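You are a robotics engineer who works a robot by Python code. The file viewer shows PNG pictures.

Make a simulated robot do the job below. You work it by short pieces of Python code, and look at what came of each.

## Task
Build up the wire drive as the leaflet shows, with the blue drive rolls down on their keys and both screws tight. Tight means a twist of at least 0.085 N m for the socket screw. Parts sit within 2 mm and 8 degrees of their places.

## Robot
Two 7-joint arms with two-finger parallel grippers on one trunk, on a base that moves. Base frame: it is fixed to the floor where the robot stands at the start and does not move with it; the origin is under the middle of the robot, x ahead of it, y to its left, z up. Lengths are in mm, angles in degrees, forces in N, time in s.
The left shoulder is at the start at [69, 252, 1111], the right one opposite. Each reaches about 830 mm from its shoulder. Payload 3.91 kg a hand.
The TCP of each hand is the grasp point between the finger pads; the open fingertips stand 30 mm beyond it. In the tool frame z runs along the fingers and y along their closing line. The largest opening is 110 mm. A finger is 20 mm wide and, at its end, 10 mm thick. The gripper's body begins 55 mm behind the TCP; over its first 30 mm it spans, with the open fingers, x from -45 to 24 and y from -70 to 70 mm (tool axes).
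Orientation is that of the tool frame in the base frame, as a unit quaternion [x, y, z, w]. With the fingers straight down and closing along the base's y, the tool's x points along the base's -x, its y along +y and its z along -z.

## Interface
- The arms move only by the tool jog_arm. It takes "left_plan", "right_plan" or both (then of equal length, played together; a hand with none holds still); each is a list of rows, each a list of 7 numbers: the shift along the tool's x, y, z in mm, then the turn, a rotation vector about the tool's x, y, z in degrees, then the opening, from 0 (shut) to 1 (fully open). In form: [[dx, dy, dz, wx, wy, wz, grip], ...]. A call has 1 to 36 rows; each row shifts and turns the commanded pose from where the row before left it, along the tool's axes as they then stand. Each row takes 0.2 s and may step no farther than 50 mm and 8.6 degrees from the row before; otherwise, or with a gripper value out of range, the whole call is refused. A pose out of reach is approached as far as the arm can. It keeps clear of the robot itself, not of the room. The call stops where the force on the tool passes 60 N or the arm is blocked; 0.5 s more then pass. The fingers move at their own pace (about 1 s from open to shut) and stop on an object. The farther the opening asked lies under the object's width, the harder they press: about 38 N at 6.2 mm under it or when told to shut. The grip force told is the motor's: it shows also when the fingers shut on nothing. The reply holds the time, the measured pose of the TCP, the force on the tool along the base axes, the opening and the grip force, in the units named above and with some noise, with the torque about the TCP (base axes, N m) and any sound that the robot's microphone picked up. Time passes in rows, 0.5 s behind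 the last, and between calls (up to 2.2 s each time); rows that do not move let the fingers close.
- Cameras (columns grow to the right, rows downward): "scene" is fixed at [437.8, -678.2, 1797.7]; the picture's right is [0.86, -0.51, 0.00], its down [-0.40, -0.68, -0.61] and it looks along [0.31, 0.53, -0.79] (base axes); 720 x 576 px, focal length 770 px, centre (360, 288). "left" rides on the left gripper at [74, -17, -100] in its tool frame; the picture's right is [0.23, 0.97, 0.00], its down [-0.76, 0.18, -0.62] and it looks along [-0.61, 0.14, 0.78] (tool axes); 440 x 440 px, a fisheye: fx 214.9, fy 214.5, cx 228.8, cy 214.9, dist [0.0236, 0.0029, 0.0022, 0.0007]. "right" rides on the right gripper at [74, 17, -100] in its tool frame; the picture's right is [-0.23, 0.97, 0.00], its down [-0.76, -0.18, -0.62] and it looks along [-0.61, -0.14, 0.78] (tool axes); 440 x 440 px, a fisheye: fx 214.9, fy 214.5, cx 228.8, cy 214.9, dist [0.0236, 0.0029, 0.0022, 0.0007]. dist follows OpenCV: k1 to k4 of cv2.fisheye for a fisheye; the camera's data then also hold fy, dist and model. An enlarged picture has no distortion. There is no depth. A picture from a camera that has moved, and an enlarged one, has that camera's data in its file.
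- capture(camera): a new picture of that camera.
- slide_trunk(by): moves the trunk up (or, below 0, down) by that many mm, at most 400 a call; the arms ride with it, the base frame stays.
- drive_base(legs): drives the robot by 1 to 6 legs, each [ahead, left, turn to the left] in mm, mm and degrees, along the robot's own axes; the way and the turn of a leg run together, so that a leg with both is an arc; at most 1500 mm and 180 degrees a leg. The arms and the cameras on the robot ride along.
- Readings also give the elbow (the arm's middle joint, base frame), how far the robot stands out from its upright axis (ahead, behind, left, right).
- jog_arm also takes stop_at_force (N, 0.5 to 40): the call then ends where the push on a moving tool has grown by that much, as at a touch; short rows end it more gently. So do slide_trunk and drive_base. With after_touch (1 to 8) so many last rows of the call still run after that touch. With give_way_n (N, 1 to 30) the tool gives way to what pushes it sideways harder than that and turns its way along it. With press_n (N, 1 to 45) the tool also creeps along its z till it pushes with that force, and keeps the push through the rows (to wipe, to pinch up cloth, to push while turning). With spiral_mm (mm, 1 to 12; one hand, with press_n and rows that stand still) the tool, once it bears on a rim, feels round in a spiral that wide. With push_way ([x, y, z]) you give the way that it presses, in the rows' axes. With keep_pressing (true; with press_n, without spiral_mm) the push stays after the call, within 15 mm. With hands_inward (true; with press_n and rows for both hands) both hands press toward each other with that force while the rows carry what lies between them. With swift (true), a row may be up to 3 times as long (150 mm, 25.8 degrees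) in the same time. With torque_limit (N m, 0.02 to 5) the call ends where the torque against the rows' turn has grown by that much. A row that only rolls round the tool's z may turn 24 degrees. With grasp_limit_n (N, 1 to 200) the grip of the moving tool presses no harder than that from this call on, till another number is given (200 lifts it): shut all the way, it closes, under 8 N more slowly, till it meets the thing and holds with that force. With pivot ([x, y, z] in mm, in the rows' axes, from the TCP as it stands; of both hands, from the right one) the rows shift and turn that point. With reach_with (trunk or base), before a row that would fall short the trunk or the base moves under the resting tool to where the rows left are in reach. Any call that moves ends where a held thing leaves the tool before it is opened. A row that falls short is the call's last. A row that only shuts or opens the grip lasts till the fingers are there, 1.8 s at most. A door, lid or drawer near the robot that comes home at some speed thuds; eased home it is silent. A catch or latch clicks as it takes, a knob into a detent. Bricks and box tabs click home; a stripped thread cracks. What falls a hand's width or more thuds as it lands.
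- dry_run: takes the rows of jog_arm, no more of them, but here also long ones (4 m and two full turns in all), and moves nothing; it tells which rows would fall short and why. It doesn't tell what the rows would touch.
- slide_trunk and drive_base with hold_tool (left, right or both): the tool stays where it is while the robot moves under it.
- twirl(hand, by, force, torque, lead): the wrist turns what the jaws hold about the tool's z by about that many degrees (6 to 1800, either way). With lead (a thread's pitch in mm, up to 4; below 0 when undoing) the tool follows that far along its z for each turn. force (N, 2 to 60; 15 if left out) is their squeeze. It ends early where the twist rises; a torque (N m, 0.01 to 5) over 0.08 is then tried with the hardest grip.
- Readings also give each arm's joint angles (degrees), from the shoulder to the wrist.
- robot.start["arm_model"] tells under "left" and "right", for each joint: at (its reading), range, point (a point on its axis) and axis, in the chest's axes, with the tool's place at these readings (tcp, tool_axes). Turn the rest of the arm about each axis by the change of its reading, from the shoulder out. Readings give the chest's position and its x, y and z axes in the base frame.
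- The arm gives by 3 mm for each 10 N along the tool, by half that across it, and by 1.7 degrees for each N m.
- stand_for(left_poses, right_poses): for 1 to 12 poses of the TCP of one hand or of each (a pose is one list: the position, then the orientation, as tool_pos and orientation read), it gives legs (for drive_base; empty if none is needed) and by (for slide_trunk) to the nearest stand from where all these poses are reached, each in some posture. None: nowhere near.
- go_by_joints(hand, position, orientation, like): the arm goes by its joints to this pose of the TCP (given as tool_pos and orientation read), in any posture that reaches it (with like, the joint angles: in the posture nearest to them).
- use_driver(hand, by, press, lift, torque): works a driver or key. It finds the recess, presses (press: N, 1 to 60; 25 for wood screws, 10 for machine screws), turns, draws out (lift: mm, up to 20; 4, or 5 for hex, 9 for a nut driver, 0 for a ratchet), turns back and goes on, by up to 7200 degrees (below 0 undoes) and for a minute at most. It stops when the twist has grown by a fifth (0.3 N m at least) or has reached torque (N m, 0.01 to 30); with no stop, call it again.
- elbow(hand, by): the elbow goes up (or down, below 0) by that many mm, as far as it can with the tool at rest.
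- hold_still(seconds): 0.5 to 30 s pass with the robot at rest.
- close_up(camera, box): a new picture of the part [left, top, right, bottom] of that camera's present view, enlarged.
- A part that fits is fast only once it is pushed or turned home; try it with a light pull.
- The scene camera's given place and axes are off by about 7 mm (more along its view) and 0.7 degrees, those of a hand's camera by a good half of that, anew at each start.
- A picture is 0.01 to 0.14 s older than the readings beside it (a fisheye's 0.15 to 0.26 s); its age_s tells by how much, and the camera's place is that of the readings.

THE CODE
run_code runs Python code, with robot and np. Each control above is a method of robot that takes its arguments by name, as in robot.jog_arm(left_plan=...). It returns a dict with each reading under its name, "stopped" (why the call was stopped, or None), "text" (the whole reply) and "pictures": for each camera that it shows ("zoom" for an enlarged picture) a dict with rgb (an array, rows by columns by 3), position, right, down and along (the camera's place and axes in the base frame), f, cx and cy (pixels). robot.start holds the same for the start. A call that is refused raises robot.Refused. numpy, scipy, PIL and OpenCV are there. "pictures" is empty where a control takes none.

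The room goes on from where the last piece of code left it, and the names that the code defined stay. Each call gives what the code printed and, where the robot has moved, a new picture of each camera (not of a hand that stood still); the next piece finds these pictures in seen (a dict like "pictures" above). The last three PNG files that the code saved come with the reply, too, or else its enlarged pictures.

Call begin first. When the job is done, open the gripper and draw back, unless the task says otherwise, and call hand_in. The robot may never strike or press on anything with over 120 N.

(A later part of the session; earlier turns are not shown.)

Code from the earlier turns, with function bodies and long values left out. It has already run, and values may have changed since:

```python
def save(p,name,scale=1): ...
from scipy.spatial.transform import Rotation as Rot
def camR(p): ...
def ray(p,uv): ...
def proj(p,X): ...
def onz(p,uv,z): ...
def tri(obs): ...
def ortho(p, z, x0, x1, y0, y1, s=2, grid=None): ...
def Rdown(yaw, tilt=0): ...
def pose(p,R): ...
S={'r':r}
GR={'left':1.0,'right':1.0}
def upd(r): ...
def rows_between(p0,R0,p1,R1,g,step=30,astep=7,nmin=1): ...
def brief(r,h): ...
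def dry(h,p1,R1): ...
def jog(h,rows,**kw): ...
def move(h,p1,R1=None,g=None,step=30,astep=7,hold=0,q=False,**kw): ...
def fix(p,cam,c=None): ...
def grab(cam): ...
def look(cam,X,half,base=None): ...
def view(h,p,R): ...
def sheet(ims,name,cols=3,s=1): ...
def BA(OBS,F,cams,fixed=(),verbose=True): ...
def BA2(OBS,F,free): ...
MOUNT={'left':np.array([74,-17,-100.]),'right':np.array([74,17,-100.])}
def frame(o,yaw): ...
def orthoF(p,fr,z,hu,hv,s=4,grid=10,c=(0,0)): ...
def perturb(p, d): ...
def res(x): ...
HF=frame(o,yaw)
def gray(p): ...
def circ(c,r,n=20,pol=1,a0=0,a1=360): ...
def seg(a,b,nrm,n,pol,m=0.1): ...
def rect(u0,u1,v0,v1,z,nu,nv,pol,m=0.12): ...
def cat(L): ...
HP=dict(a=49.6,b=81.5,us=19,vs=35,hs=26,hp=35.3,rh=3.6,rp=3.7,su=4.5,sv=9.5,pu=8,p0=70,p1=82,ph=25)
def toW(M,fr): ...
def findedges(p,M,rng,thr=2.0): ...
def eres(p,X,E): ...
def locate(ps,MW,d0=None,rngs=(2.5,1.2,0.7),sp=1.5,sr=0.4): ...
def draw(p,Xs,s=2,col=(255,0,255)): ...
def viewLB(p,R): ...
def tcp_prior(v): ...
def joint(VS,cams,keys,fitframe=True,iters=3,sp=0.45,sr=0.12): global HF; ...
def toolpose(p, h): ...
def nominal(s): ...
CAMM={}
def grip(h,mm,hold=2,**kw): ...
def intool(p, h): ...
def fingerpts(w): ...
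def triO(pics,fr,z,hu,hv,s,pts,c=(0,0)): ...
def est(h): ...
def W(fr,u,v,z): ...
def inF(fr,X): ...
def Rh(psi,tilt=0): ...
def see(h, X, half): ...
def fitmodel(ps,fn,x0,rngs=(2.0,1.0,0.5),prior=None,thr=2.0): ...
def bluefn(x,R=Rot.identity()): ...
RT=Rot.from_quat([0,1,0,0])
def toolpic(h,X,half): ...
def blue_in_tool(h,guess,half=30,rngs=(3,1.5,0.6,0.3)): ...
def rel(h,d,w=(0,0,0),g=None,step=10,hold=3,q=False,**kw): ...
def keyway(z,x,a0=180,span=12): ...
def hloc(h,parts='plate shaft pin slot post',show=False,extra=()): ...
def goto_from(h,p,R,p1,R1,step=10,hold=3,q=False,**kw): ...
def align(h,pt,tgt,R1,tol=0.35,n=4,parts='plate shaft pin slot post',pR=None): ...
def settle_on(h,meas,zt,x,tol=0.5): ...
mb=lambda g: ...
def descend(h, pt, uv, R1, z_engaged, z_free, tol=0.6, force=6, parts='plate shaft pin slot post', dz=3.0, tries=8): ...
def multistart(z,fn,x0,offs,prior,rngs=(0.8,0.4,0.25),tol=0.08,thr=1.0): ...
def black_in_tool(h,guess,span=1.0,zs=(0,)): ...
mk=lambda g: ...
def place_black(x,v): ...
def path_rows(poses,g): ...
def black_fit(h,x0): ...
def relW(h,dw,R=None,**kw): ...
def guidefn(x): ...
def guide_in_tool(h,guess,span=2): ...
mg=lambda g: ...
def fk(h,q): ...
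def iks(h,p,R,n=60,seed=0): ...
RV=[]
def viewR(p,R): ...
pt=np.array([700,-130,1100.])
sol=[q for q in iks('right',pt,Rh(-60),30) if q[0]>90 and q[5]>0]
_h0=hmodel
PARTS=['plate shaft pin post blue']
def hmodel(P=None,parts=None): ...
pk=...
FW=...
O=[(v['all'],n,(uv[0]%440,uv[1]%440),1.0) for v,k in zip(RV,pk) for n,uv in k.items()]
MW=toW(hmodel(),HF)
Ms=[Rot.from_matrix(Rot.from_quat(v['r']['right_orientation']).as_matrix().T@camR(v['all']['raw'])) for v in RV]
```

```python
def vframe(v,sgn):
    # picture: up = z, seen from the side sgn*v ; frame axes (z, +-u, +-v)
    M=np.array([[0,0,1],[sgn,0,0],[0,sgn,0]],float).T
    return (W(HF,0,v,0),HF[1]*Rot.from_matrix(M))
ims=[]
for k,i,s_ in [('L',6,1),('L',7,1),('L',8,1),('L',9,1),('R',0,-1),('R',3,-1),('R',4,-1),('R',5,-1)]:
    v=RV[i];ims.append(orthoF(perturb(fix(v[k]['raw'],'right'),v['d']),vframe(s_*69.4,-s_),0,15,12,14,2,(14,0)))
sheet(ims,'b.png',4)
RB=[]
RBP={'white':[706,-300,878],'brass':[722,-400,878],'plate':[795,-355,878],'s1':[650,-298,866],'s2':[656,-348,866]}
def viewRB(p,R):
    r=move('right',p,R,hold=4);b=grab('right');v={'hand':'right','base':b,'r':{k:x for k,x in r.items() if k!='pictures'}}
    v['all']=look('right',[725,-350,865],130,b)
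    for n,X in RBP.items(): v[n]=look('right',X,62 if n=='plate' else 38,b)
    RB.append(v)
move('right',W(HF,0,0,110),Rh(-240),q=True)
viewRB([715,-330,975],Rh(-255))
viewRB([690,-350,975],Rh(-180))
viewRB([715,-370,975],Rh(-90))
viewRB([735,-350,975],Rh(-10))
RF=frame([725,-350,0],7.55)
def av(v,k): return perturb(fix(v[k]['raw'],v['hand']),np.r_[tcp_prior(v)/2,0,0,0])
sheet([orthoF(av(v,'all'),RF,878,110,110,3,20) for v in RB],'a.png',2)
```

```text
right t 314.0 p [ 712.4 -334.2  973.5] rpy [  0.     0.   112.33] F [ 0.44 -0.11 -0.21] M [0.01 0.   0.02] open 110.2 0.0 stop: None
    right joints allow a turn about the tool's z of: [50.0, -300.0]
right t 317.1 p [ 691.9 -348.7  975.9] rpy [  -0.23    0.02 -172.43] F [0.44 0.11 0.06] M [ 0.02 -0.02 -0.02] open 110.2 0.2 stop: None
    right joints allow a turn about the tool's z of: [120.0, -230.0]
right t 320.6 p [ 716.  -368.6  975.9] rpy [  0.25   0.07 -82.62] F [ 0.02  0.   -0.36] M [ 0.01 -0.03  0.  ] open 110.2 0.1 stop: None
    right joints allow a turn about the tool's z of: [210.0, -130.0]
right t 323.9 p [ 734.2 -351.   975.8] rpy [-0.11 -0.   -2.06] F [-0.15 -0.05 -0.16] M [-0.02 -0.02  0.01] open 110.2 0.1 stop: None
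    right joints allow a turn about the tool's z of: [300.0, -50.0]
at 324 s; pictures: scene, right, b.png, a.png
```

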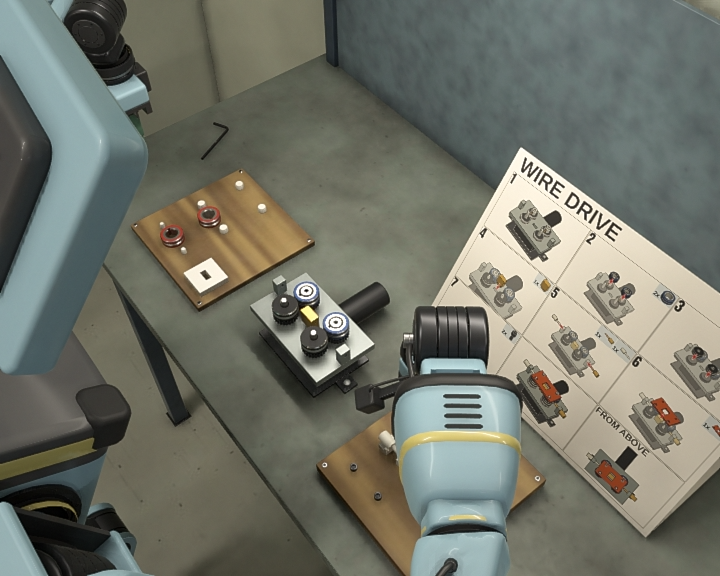

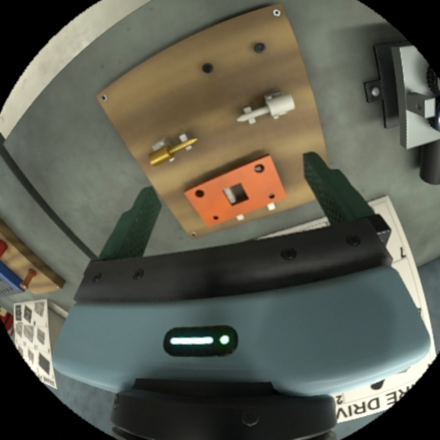

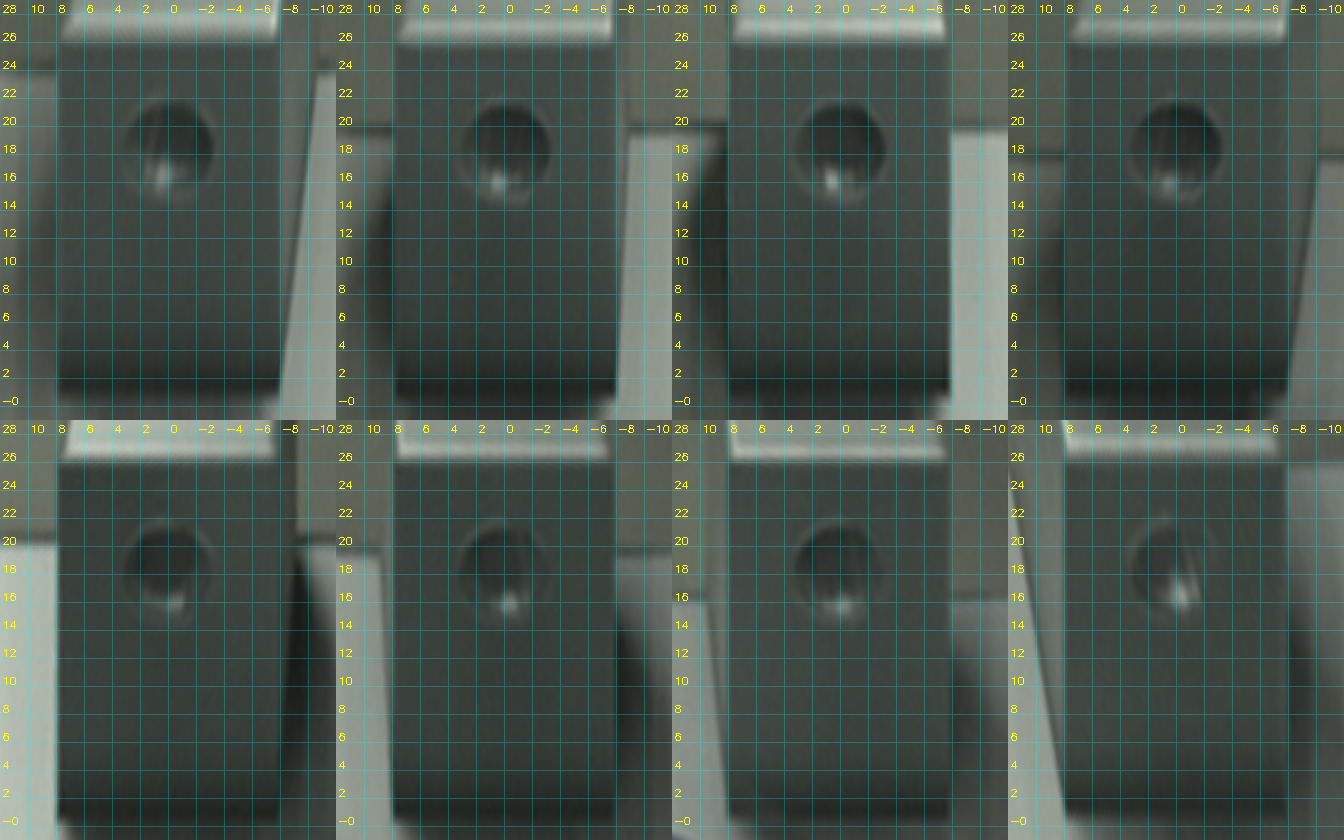

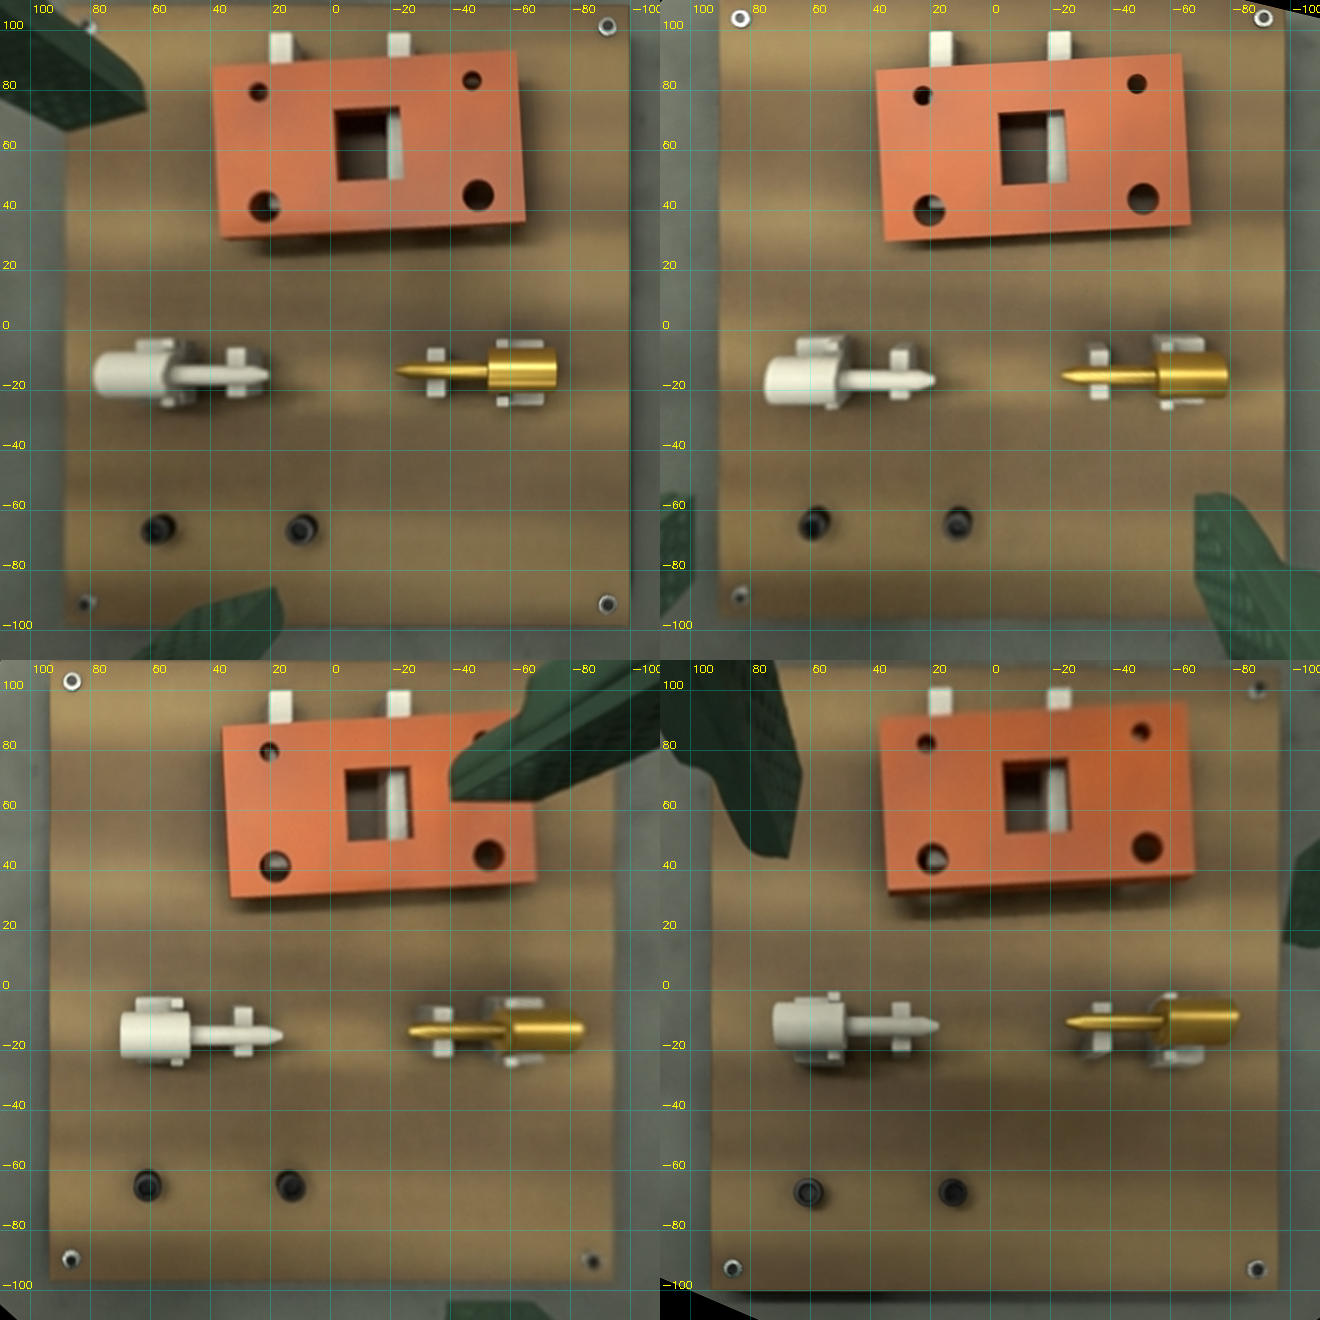

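```python
sheet([v[k] for k in ('white','brass','s2') for v in RB],'a.png',4)
pl=[av(v,'all') for v in RB]
for n,pts in dict(wtip=[(269,375),(935,380),(283,1035),(939,1026)],btip=[(396,370),(1062,376),(409,1031),(1065,1022)],rail=[(281,34),(941,32),(280,691),(940,688)],hole=[(264,206),(929,210),(275,866),(932,858)],hole2=[(478,195),(1143,198),(488,855),(1147,847)],
   corner=[(607,604),None,None,(1257,1269)],corner2=[(607,26),(1263,18),None,(1258,689)],corner3=[(87,603),(740,597),(71,1259),(732,1269)],s1=[(156,530),(813,526),(147,1187),(808,1192)],s2=[(300,531),(958,526),(291,1187),(953,1192)],
   stop=[(168,402),(832,406),(177,1062),(833,1056)],rest=[(236,353),(899,354),(243,1012),(901,1007)]).items():
    print(n,triO(pl,RF,878,110,110,3,pts))
```

```text
wtip (array([-14.29,  17.23, 886.24]), array([0.47, 0.2 , 0.19, 0.45]))
btip (array([-12.94, -23.25, 885.9 ]), array([0.27, 0.4 , 0.13, 0.54]))
rail (array([ 99.31,  16.52, 878.45]), array([0.81, 0.27, 0.27, 0.81]))
hole (array([ 40.07,  19.45, 884.76]), array([0.45, 0.25, 0.16, 0.48]))
hole2 (array([ 43.78, -49.59, 884.38]), array([0.5 , 0.21, 0.3 , 0.45]))
corner (array([-94.42, -93.61, 870.3 ]), array([0.13, 0.13]))
corner2 (array([106.2 , -93.84, 870.25]), array([0.5 , 0.3 , 0.21]))
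corner3 (array([-94.84,  88.12, 868.19]), array([0.34, 0.38, 0.48, 0.66]))
s1 (array([-67.84,  61.13, 872.77]), array([0.36, 0.34, 0.27, 0.45]))
s2 (array([-67.92,  11.69, 872.79]), array([0.59, 0.43, 0.4 , 0.42]))
stop (array([-23.34,  51.17, 883.44]), array([0.32, 0.37, 0.19, 0.63]))
rest (array([ -7.14,  29.52, 882.21]), array([0.56, 0.15, 0.11, 0.37]))
at 324 s; pictures: a.png
```

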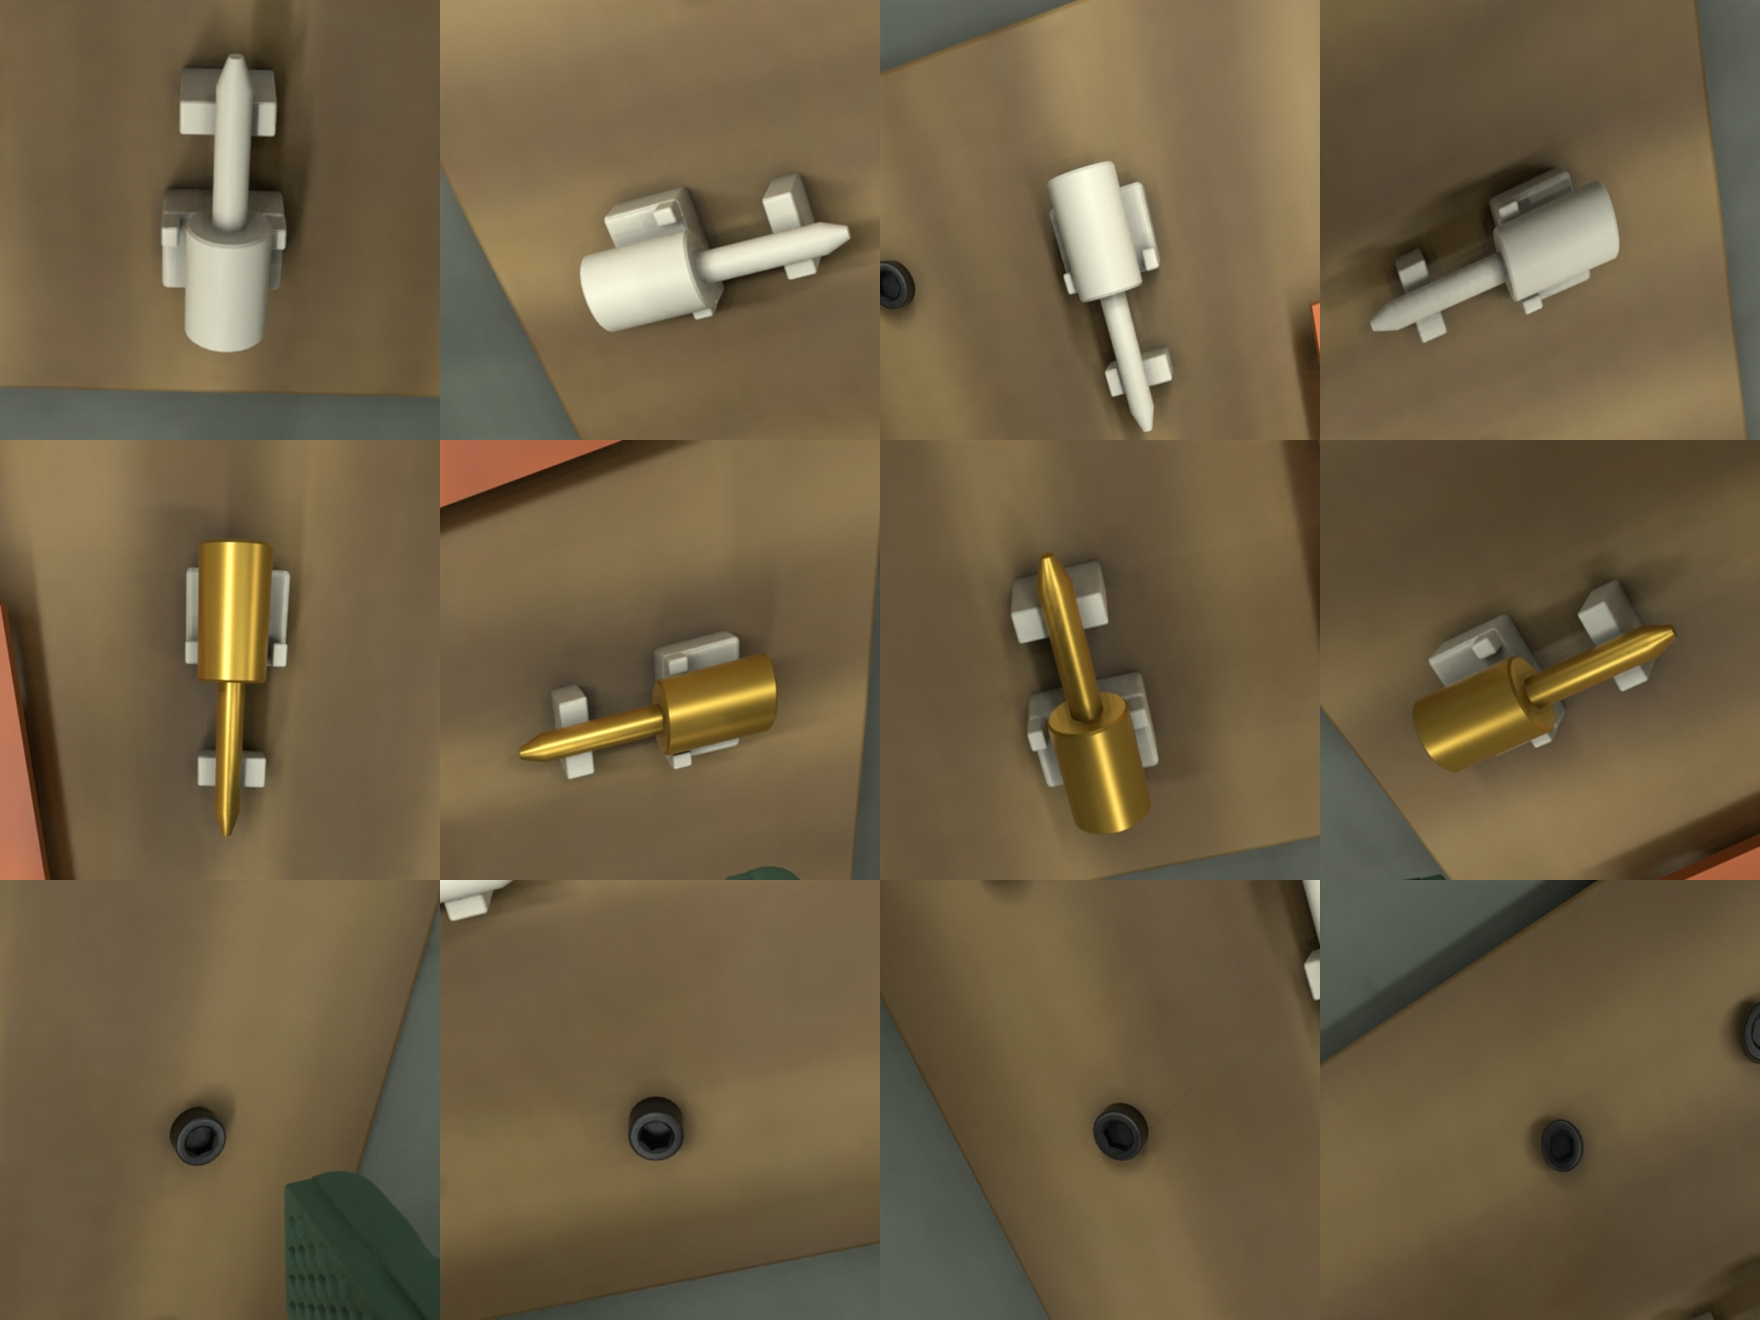

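```python
ims=[orthoF(av(RB[i],'white'),RF,886,16,34,12,4,(-14,44)) for i in (0,1,2,3)]+[orthoF(av(RB[i],'brass'),RF,886,16,34,12,4,(-14,-48)) for i in (0,1,2,3)]
sheet(ims,'a.png',2)
```

```text
at 324 s; pictures: a.png
```

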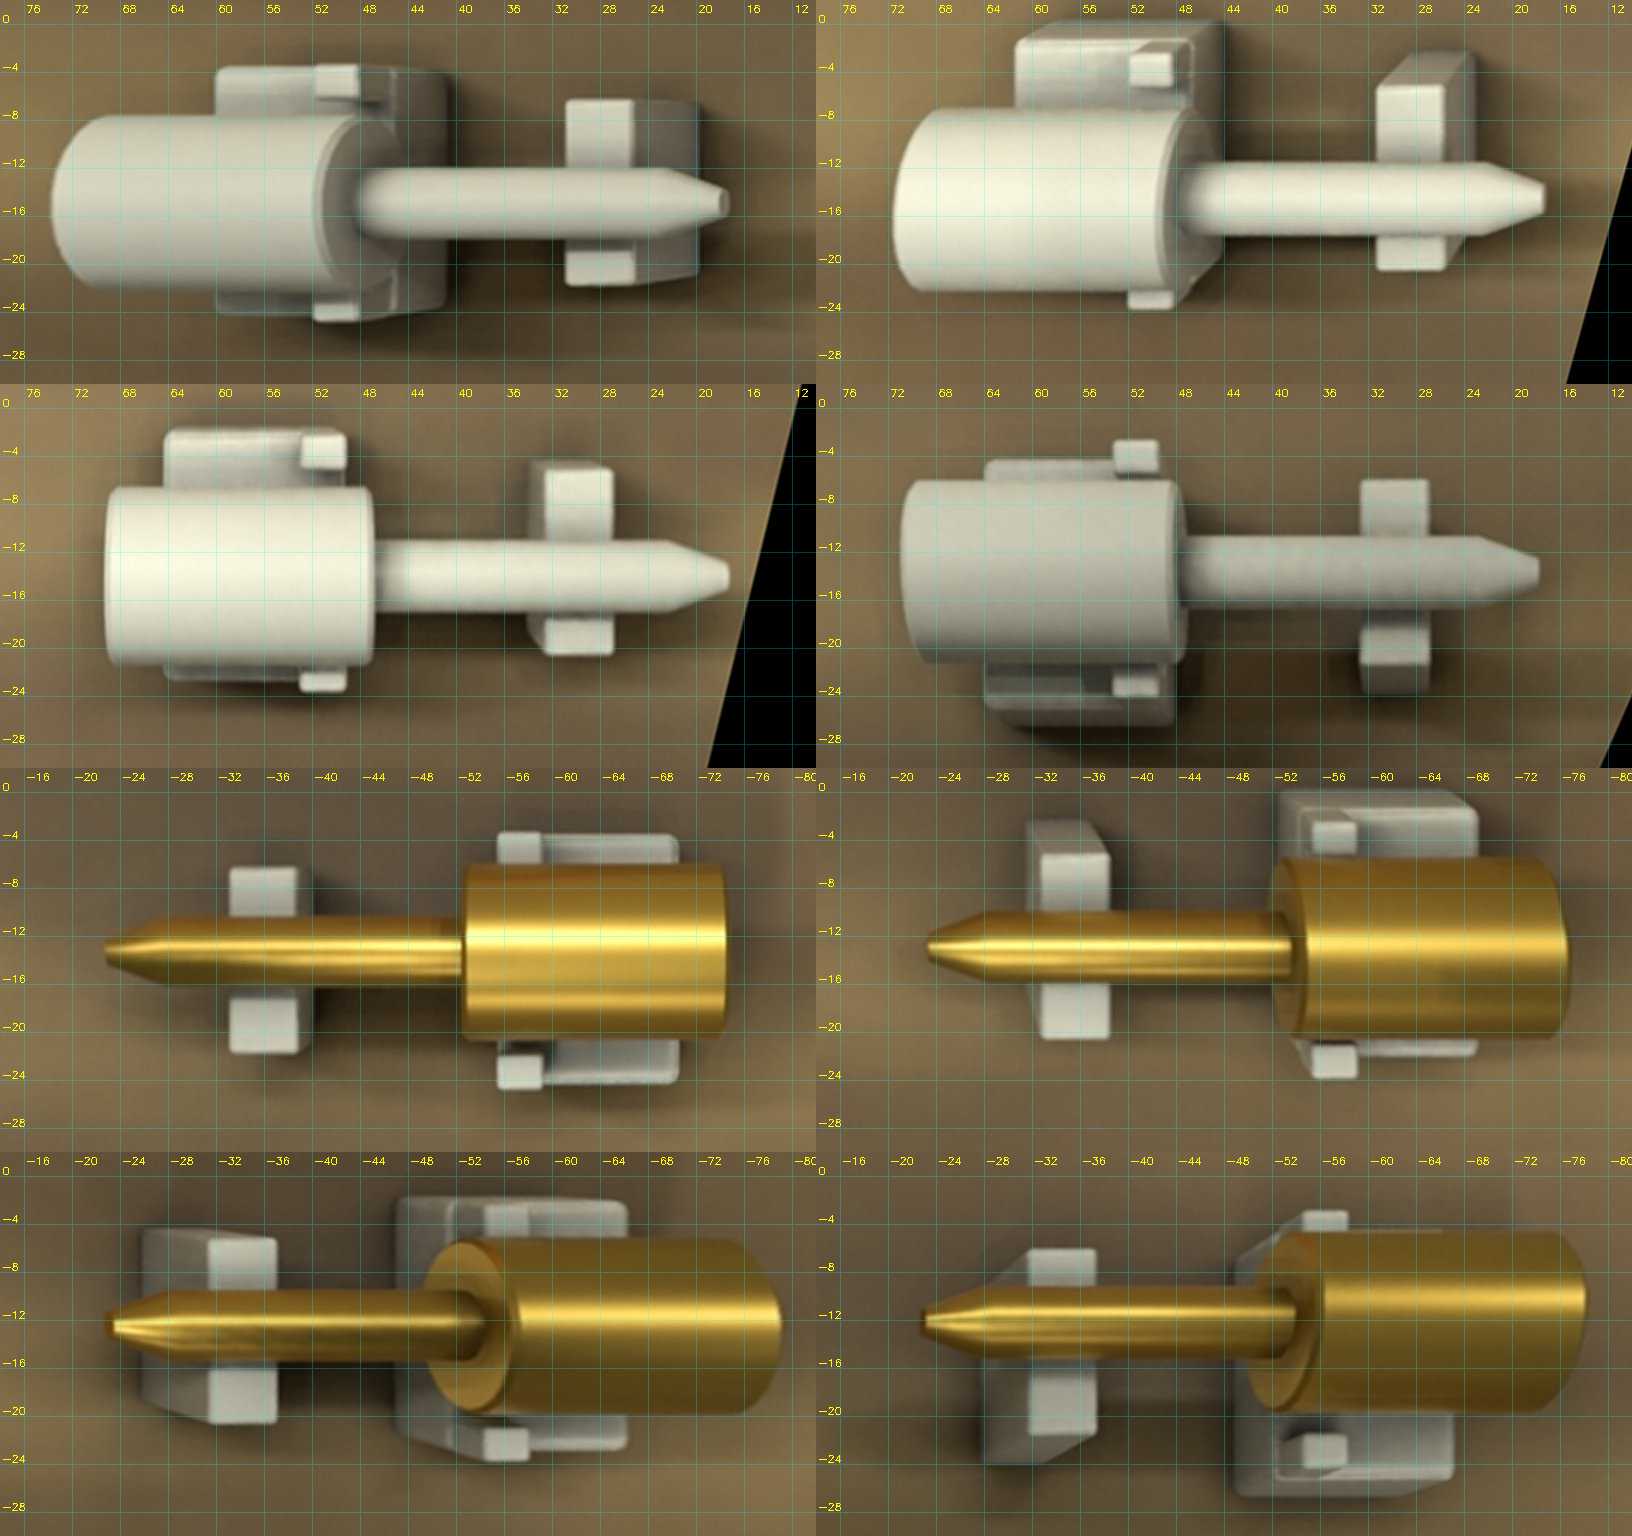

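```python
GD=dict(R=7.5,L=22,r=3,Ls=30,Lc=5,rt=1.2)
def tubefn(x,cam,R0=Rot.identity(),G=None,body=(-21,-1),rear=True):
    # x: front-face centre (3), yaw, pitch ; axis toward the tip is R0*x ; 'up' is -z of R0 (tool-like axes)
    G=G or GD;R=R0*Rot.from_euler('zy',[x[3],x[4]],degrees=True);o=np.array(x[:3]);c=R.inv().apply(cam-o)
    e1=np.array([0,c[1],c[2]]);D=np.linalg.norm(e1);e1/=D;e2=np.cross([1,0,0],e1);ex=np.array([1.,0,0]);L=[]
    for s in (1,-1):
        def n_(r):return r/D*e1+s*np.sqrt(1-(r/D)**2)*e2
        n=n_(G['R']);L.append(seg(body[0]*ex+G['R']*n,body[1]*ex+G['R']*n,n,14,0,0.02))
        n=n_(G['r']);L.append(seg(5*ex+G['r']*n,(G['Ls']-G['Lc'])*ex+G['r']*n,n,22,0,0.03))
        k=(G['r']-G['rt'])/G['Lc'];xa=G['Ls']+G['rt']/k
        ca=np.clip(-k*(c[0]-xa)/D,-1,1);n=ca*e1+s*np.sqrt(1-ca*ca)*e2
        L.append(seg((G['Ls']-G['Lc'])*ex+G['r']*n,G['Ls']*ex+G['rt']*n,n,8,0,0.12))
    def arc(xx,r,a0,a1,n,nx):
        a=np.radians(np.linspace(a0,a1,n))[:,None];N=np.cos(a)*e1+np.sin(a)*e2
        return xx*ex+r*N,np.tile(ex*nx,(n,1)),-np.sin(a)*e1+np.cos(a)*e2,np.zeros(n)
    if rear:L.append(arc(-G['L'],G['R']-0.3,-55,55,14,-1))
    L.append(arc(G['Ls'],G['rt'],140,220,4,1))
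    L.append(arc(0,G['R']-0.3,-60,60,14,1))
    return toW(cat(L),(o,R))
def tube_in_tool(h,guess,span=2,zs=(-3,0,3),rear=True,body=(-21,-1)):
    guess=np.r_[guess,0,0][:5];z=toolpic(h,guess[:3]+[5,0,0],33);g=np.arange(-span,span+.01,1.0);dv=guess[:3]+[5,0,0]-MOUNT[h];dv=dv/dv[2]
    fn=lambda x:tubefn(x,z['position'],body=body,rear=rear)
    x,n,N=multistart(z,fn,guess,[np.array([a,b,0])+c*dv for a in g for b in g for c in zs],[30,30,30,5,1.0],tol=0.1);print('tube in tool',x,n,N)
    return x,z,fn
GR['right']=32/110
r=move('right',W(RF,-13,-53-18.5,935),Rh(-90),hold=3)
p,R=est('right')
x,z,fn=tube_in_tool('right',R.inv().apply(W(RF,-13,-53,883)-p),3);print(inF(RF,p+R.apply(x[:3])))
sheet([draw(z,np.r_[fn(x)[0],fingerpts(32)],2)],'a.png')
```

```text
right t 327.0 p [ 719.5 -421.6  934.4] rpy [  0.     0.   -82.46] F [-0.13  0.04  0.06] M [0.01 0.01 0.03] open 32.5 0.1 stop: None
    right joints allow a turn about the tool's z of: [220.0, -120.0]
tube in tool [17.52  0.68 51.46 -0.28  0.19] 83 120
[-13.25 -53.86 882.58]
at 327 s; pictures: scene, right, a.png
```

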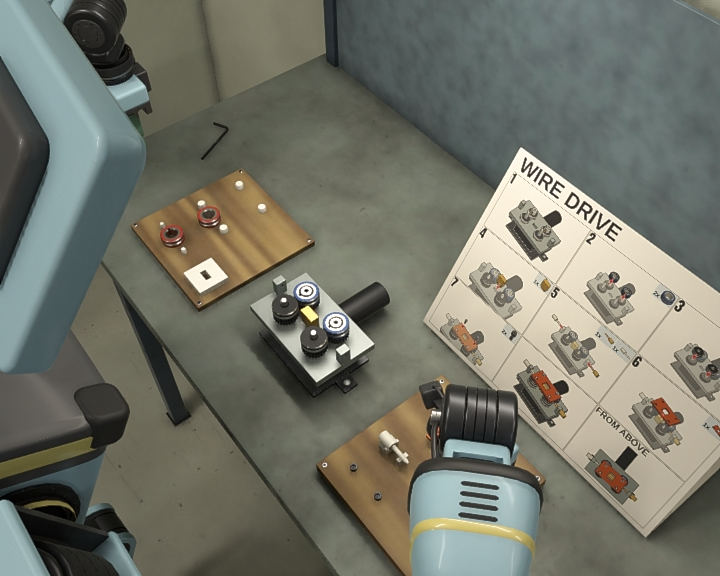

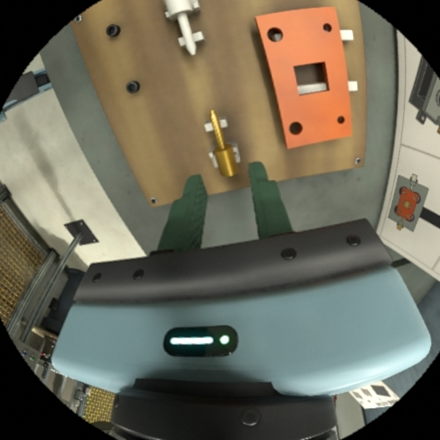

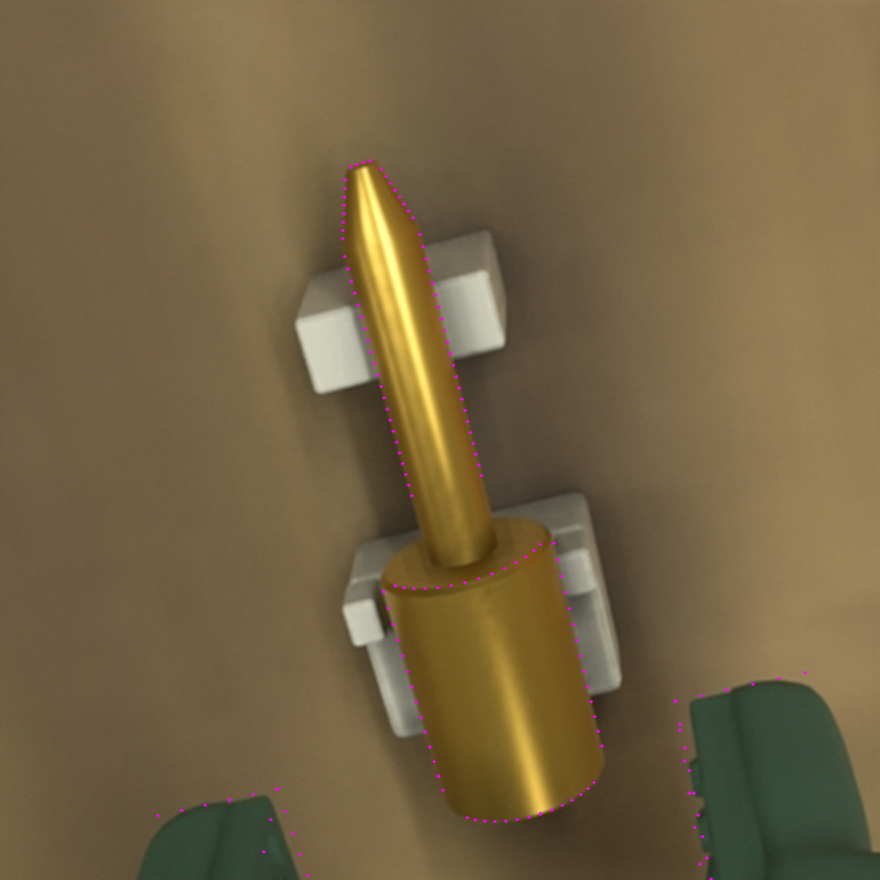

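```python
def servo_tool(h,meas,x,tgt,tol=0.7,n=4,force=4,ztol=0.8):
    tgt=np.array(tgt,float)
    for i in range(n):
        e=x[:3]-tgt
        if np.hypot(e[0],e[1])<tol and abs(e[2])<ztol:break
        r=rel(h,e,step=4,q=True,stop_at_force=force)
        if r['stopped']: brief(r,h);return meas(tgt),True
        x=meas(tgt)
    return x,False
mt=lambda g:tube_in_tool('right',g,2,(-4,-2,0,2,4))[0]
x,hit=servo_tool('right',mt,x,[18.5,0,34],1.0,3,ztol=2.5)
x,hit=servo_tool('right',mt,x,[18.5,0,25],0.7,4)
x,z,fn=tube_in_tool('right',x,1)
sheet([draw(z,fn(x)[0],2)],'a.png');brief(S['r'],'right')
```

```text
tube in tool [17.35  0.62 32.77 -0.   -0.07] 85 120
tube in tool [19.22  0.01 34.48 -0.05 -0.29] 81 120
tube in tool [20.04  0.62 25.9   0.   -0.25] 86 120
tube in tool [17.87  0.13 24.63 -0.03 -0.01] 83 120
tube in tool [17.85  0.14 24.64 -0.04 -0.15] 80 120
right t 332.2 p [ 721.6 -423.1  908.2] rpy [  0.     0.   -82.46] F [0.12 0.06 0.07] M [-0.02 -0.04 -0.05] open 32.5 0.0 stop: None
    right joints allow a turn about the tool's z of: [220.0, -120.0]
at 332 s; pictures: scene, right, a.png
```

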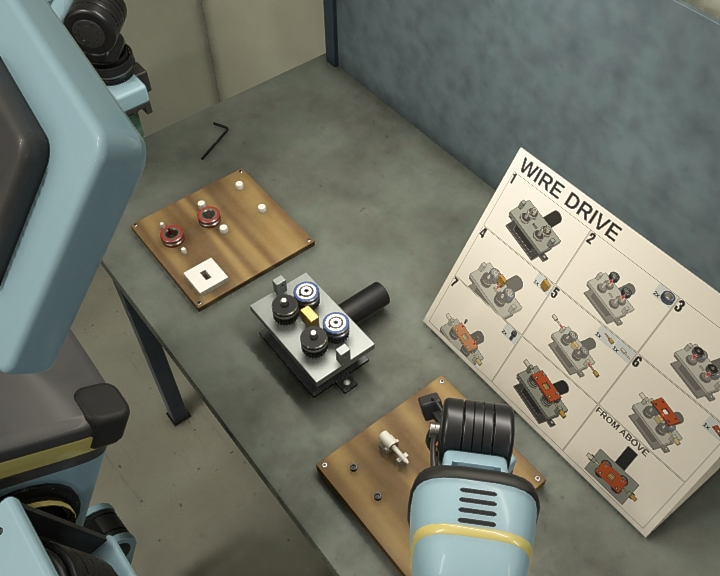

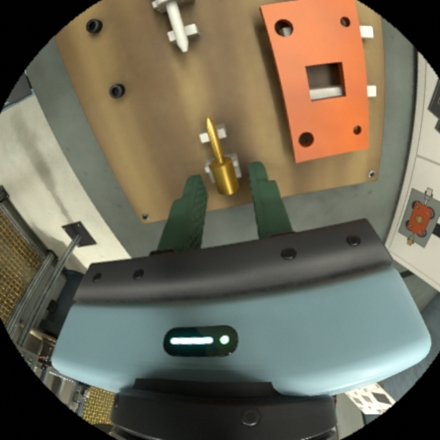

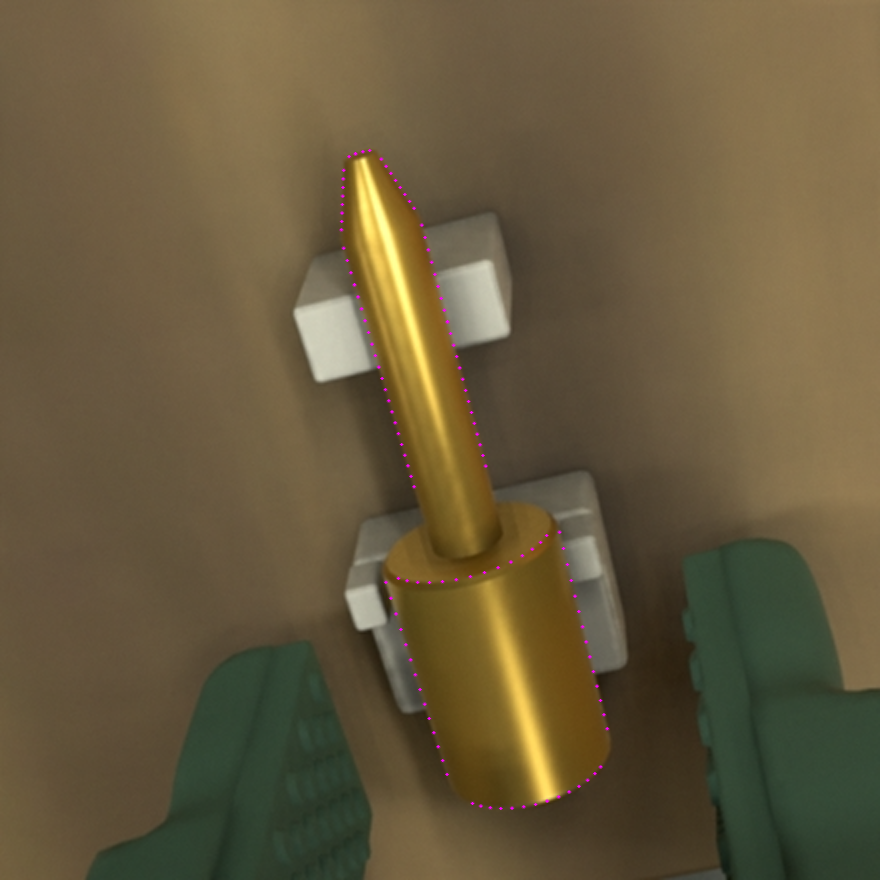

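```python
r=grip('right',0,2,grasp_limit_n=7)
if 13.5<r['right_opening']<16:
    r=grip('right',0,3,grasp_limit_n=38)
    r=rel('right',[0,0,-12],step=2,stop_at_force=8)
    if not r['stopped']: r=rel('right',[0,0,-30],step=10)
x,z,fn=tube_in_tool('right',x,1,rear=True,body=(-7,-1))
sheet([draw(z,fn(x)[0],2)],'a.png')
```

```text
right t 333.8 p [ 721.7 -422.5  907.1] rpy [ -0.08   0.09 -82.46] F [-0.75 -0.22  0.14] M [ 0.01  0.04 -0.02] open 22.0 5.7 stop: None
    right joints allow a turn about the tool's z of: [220.0, -120.0]
tube in tool [18.03  0.89 22.95  0.43  3.26] 79 120
at 334 s; pictures: scene, right, a.png
```

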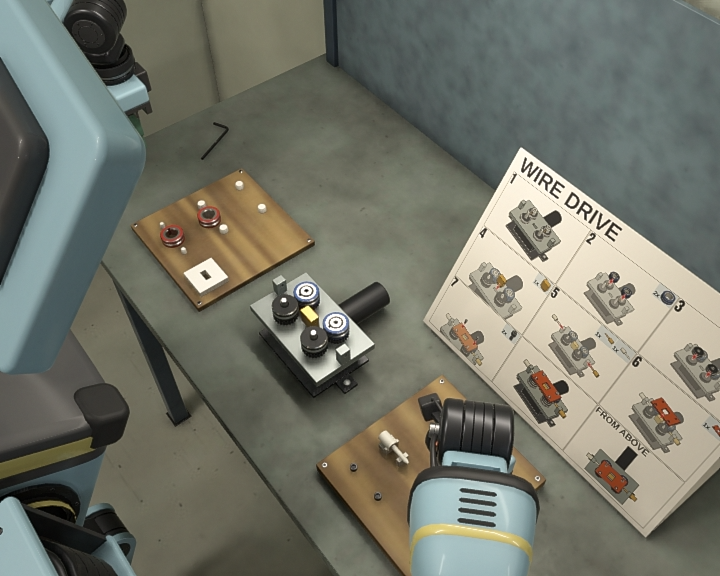

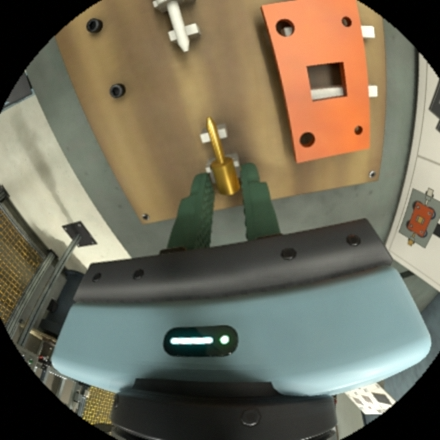

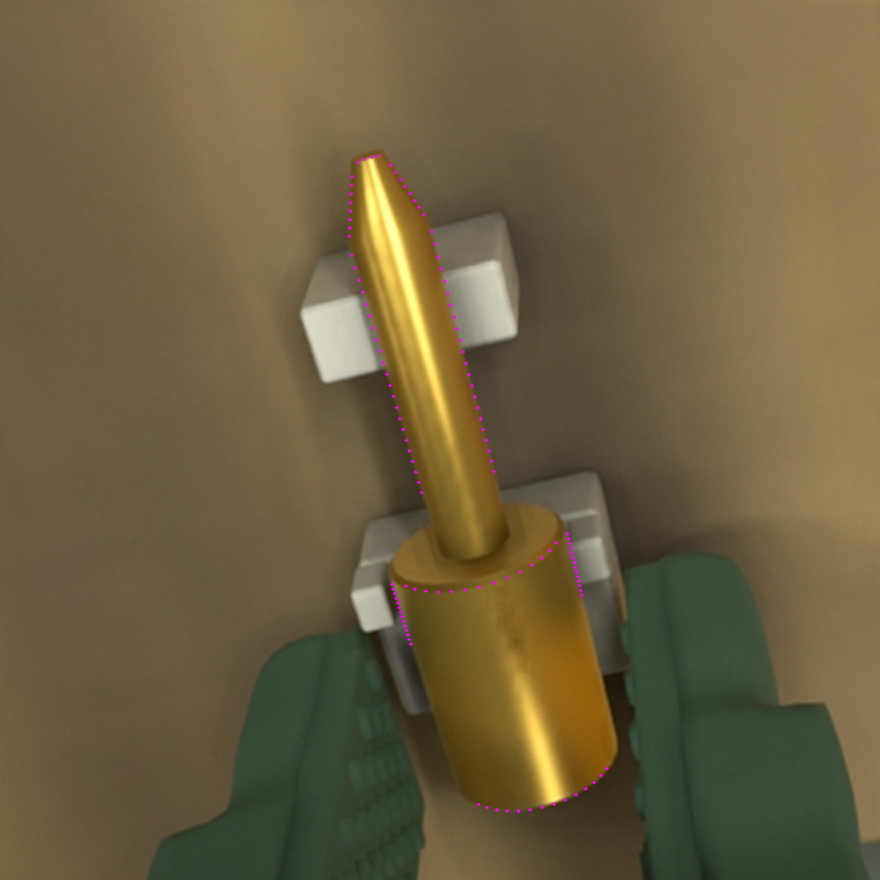

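```python
r=grip('right',30,2)
mt=lambda g:tube_in_tool('right',g,1,(-2,0,2))[0]
x=mt([18,0.3,24.5])
x,hit=servo_tool('right',mt,x,[19,0,26.5],0.8,4,ztol=0.5)
r=grip('right',0,2,grasp_limit_n=7)
x,z,fn=tube_in_tool('right',x,1,rear=True,body=(-7,-1))
sheet([draw(z,fn(x)[0],2)],'a.png')
```

```text
right t 334.8 p [ 721.5 -422.9  907.7] rpy [ -0.08   0.09 -82.46] F [-0.4   0.06 -0.33] M [-0.02 -0.01 -0.03] open 29.7 0.1 stop: None
    right joints allow a turn about the tool's z of: [220.0, -120.0]
tube in tool [18.43 -0.21 24.29 -0.03 -0.16] 82 120
tube in tool [18.48 -0.03 25.43  0.01 -0.1 ] 78 120
tube in tool [18.73  0.19 25.81  0.55  3.3 ] 78 120
tube in tool [19.21 -0.79 27.93  0.05 -0.27] 86 120
tube in tool [18.53 -0.11 26.   -0.04 -0.08] 83 120
right t 340.8 p [ 720.7 -423.7  909.6] rpy [ -0.08   0.09 -82.46] F [ 0.   -0.03 -0.04] M [ 0.02 -0.02  0.03] open 13.9 8.0 stop: None
    right joints allow a turn about the tool's z of: [220.0, -120.0]
tube in tool [18.52 -0.15 26.15 -0.02  0.08] 76 120
at 341 s; pictures: scene, right, a.png
```

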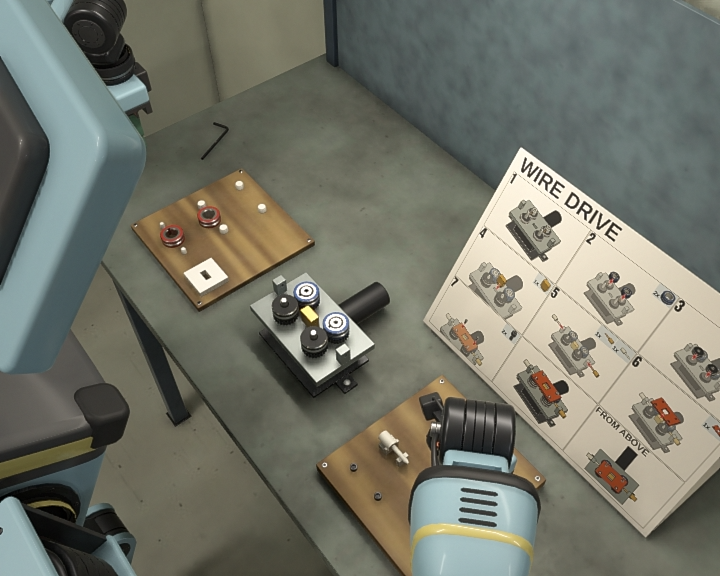

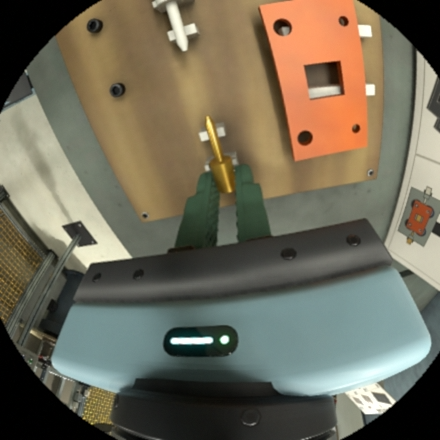

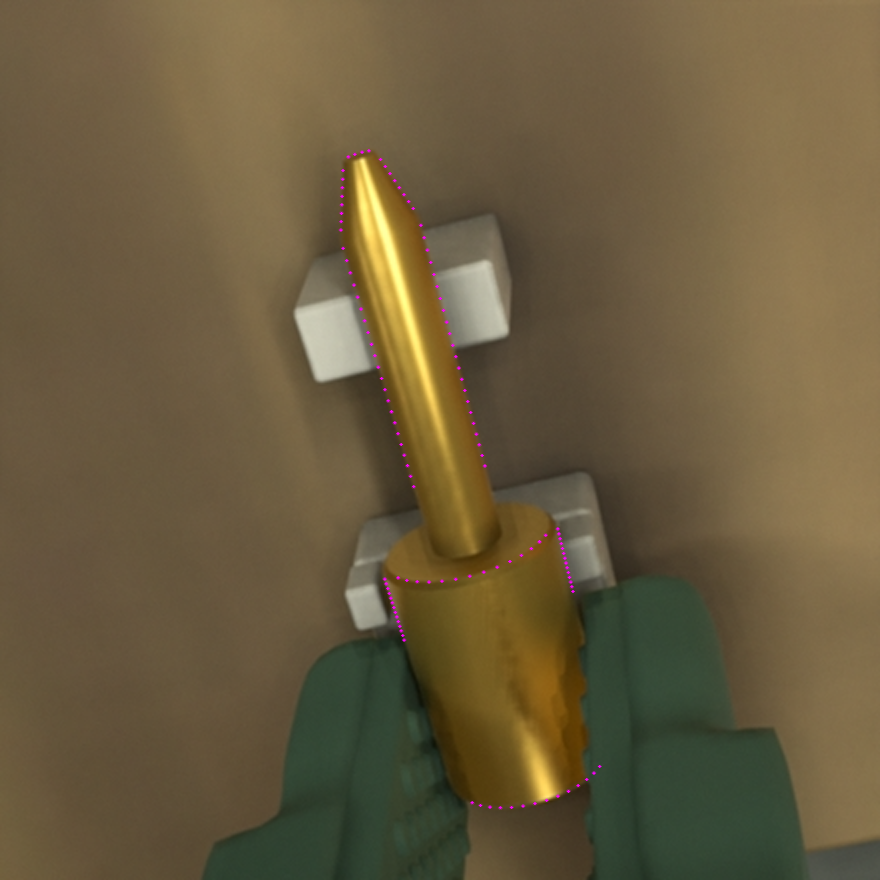

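```python
def hloc(h,parts=None,wins=None,quiet=False):
    b=grab(h);r=S['r']
    d0=np.r_[(np.array(r[h+'_tool_pos'])+Rot.from_quat(r[h+'_orientation']).apply(MOUNT[h])-b['raw']['position'])/2,0,0,0]
    ps=[]
    for c,hf in (wins or WINS):
        try: ps.append(perturb(look(h,W(HF,*c),hf,b),d0))
        except Exception as ex: print('win',c,ex)
    MW=toW(hmodel(None,parts),HF)
    d,m,n=locate(ps,MW,rngs=(2.5,1.2,0.6,0.4),sp=1.0,sr=0.12)
    ps=[perturb(p,d) for p in ps];p,R=toolpose(ps[0],h)
    e=(HF[1].inv()*R*RT.inv()).as_euler('xyz',degrees=True)
    if not quiet: print('hloc d',d,round(m,3),n,'tcp in HF',inF(HF,p),'rpy',e)
    S['ps']=ps;S['MW']=MW
    return p,R
WINS=[((0,-55,5),60),((8,-55,22),34)]
r=grip('right',0,3,grasp_limit_n=38)
r=rel('right',[0,0,-12],step=2,stop_at_force=8)
assert not r['stopped']
r=rel('right',[0,0,-60],step=15)
xt,z,fn=tube_in_tool('right',x,1,rear=False,body=(-7,-1))
R1=Rh(-90)
move('right',W(HF,0,-135,55)-R1.apply(xt[:3]),R1,q=True)
r=move('right',W(HF,0,-122,20)-R1.apply(xt[:3]),R1,step=10,hold=3,stop_at_force=6)
p,R=hloc('right');xt,z,fn=tube_in_tool('right',xt,1,rear=False,body=(-7,-1))
print('face',inF(HF,p+R.apply(xt[:3])))
sheet([draw(z,fn(xt)[0],1)]+[draw(q,S['MW'][0],1) for q in S['ps']],'a.png',3,1.3)
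```

```text
right t 341.7 p [ 720.7 -423.7  909.6] rpy [ -0.08   0.09 -82.46] F [-0.09 -0.15 -0.03] M [ 0.01 -0.01 -0.03] open 13.4 38.4 stop: None
    right joints allow a turn about the tool's z of: [220.0, -120.0]
right t 343.7 p [ 720.8 -424.8  922.4] rpy [ -0.08   0.09 -82.46] F [ 0.06 -0.02 -0.3 ] M [-0.02  0.    0.  ] open 13.4 37.9 stop: None
    right joints allow a turn about the tool's z of: [220.0, -120.0]
right t 345.2 p [ 721.3 -424.2  981. ] rpy [ -0.08   0.09 -82.46] F [-0.22  0.09  0.12] M [-0.01  0.    0.01] open 13.4 37.2 stop: None
    right joints allow a turn about the tool's z of: [220.0, -120.0]
tube in tool [18.15 -0.25 26.81 -0.16 -0.54] 97 106
right t 349.1 p [ 717.  -235.2  957.2] rpy [ -0.08   0.09 -82.46] F [-0.16 -0.08 -0.32] M [-0.02 -0.01  0.  ] open 13.4 37.6 stop: None
    right joints allow a turn about the tool's z of: [210.0, -140.0]
hloc d [-0.73  0.03  0.93  0.16  0.05 -0.07] 0.081 215 tcp in HF [   0.24 -141.01   48.59] rpy [ -0.1    0.19 -90.07]
tube in tool [18.35 -0.14 26.12 -0.28 -1.38] 86 106
face [   0.08 -122.58   22.53]
at 349 s; pictures: scene, right, a.png
```

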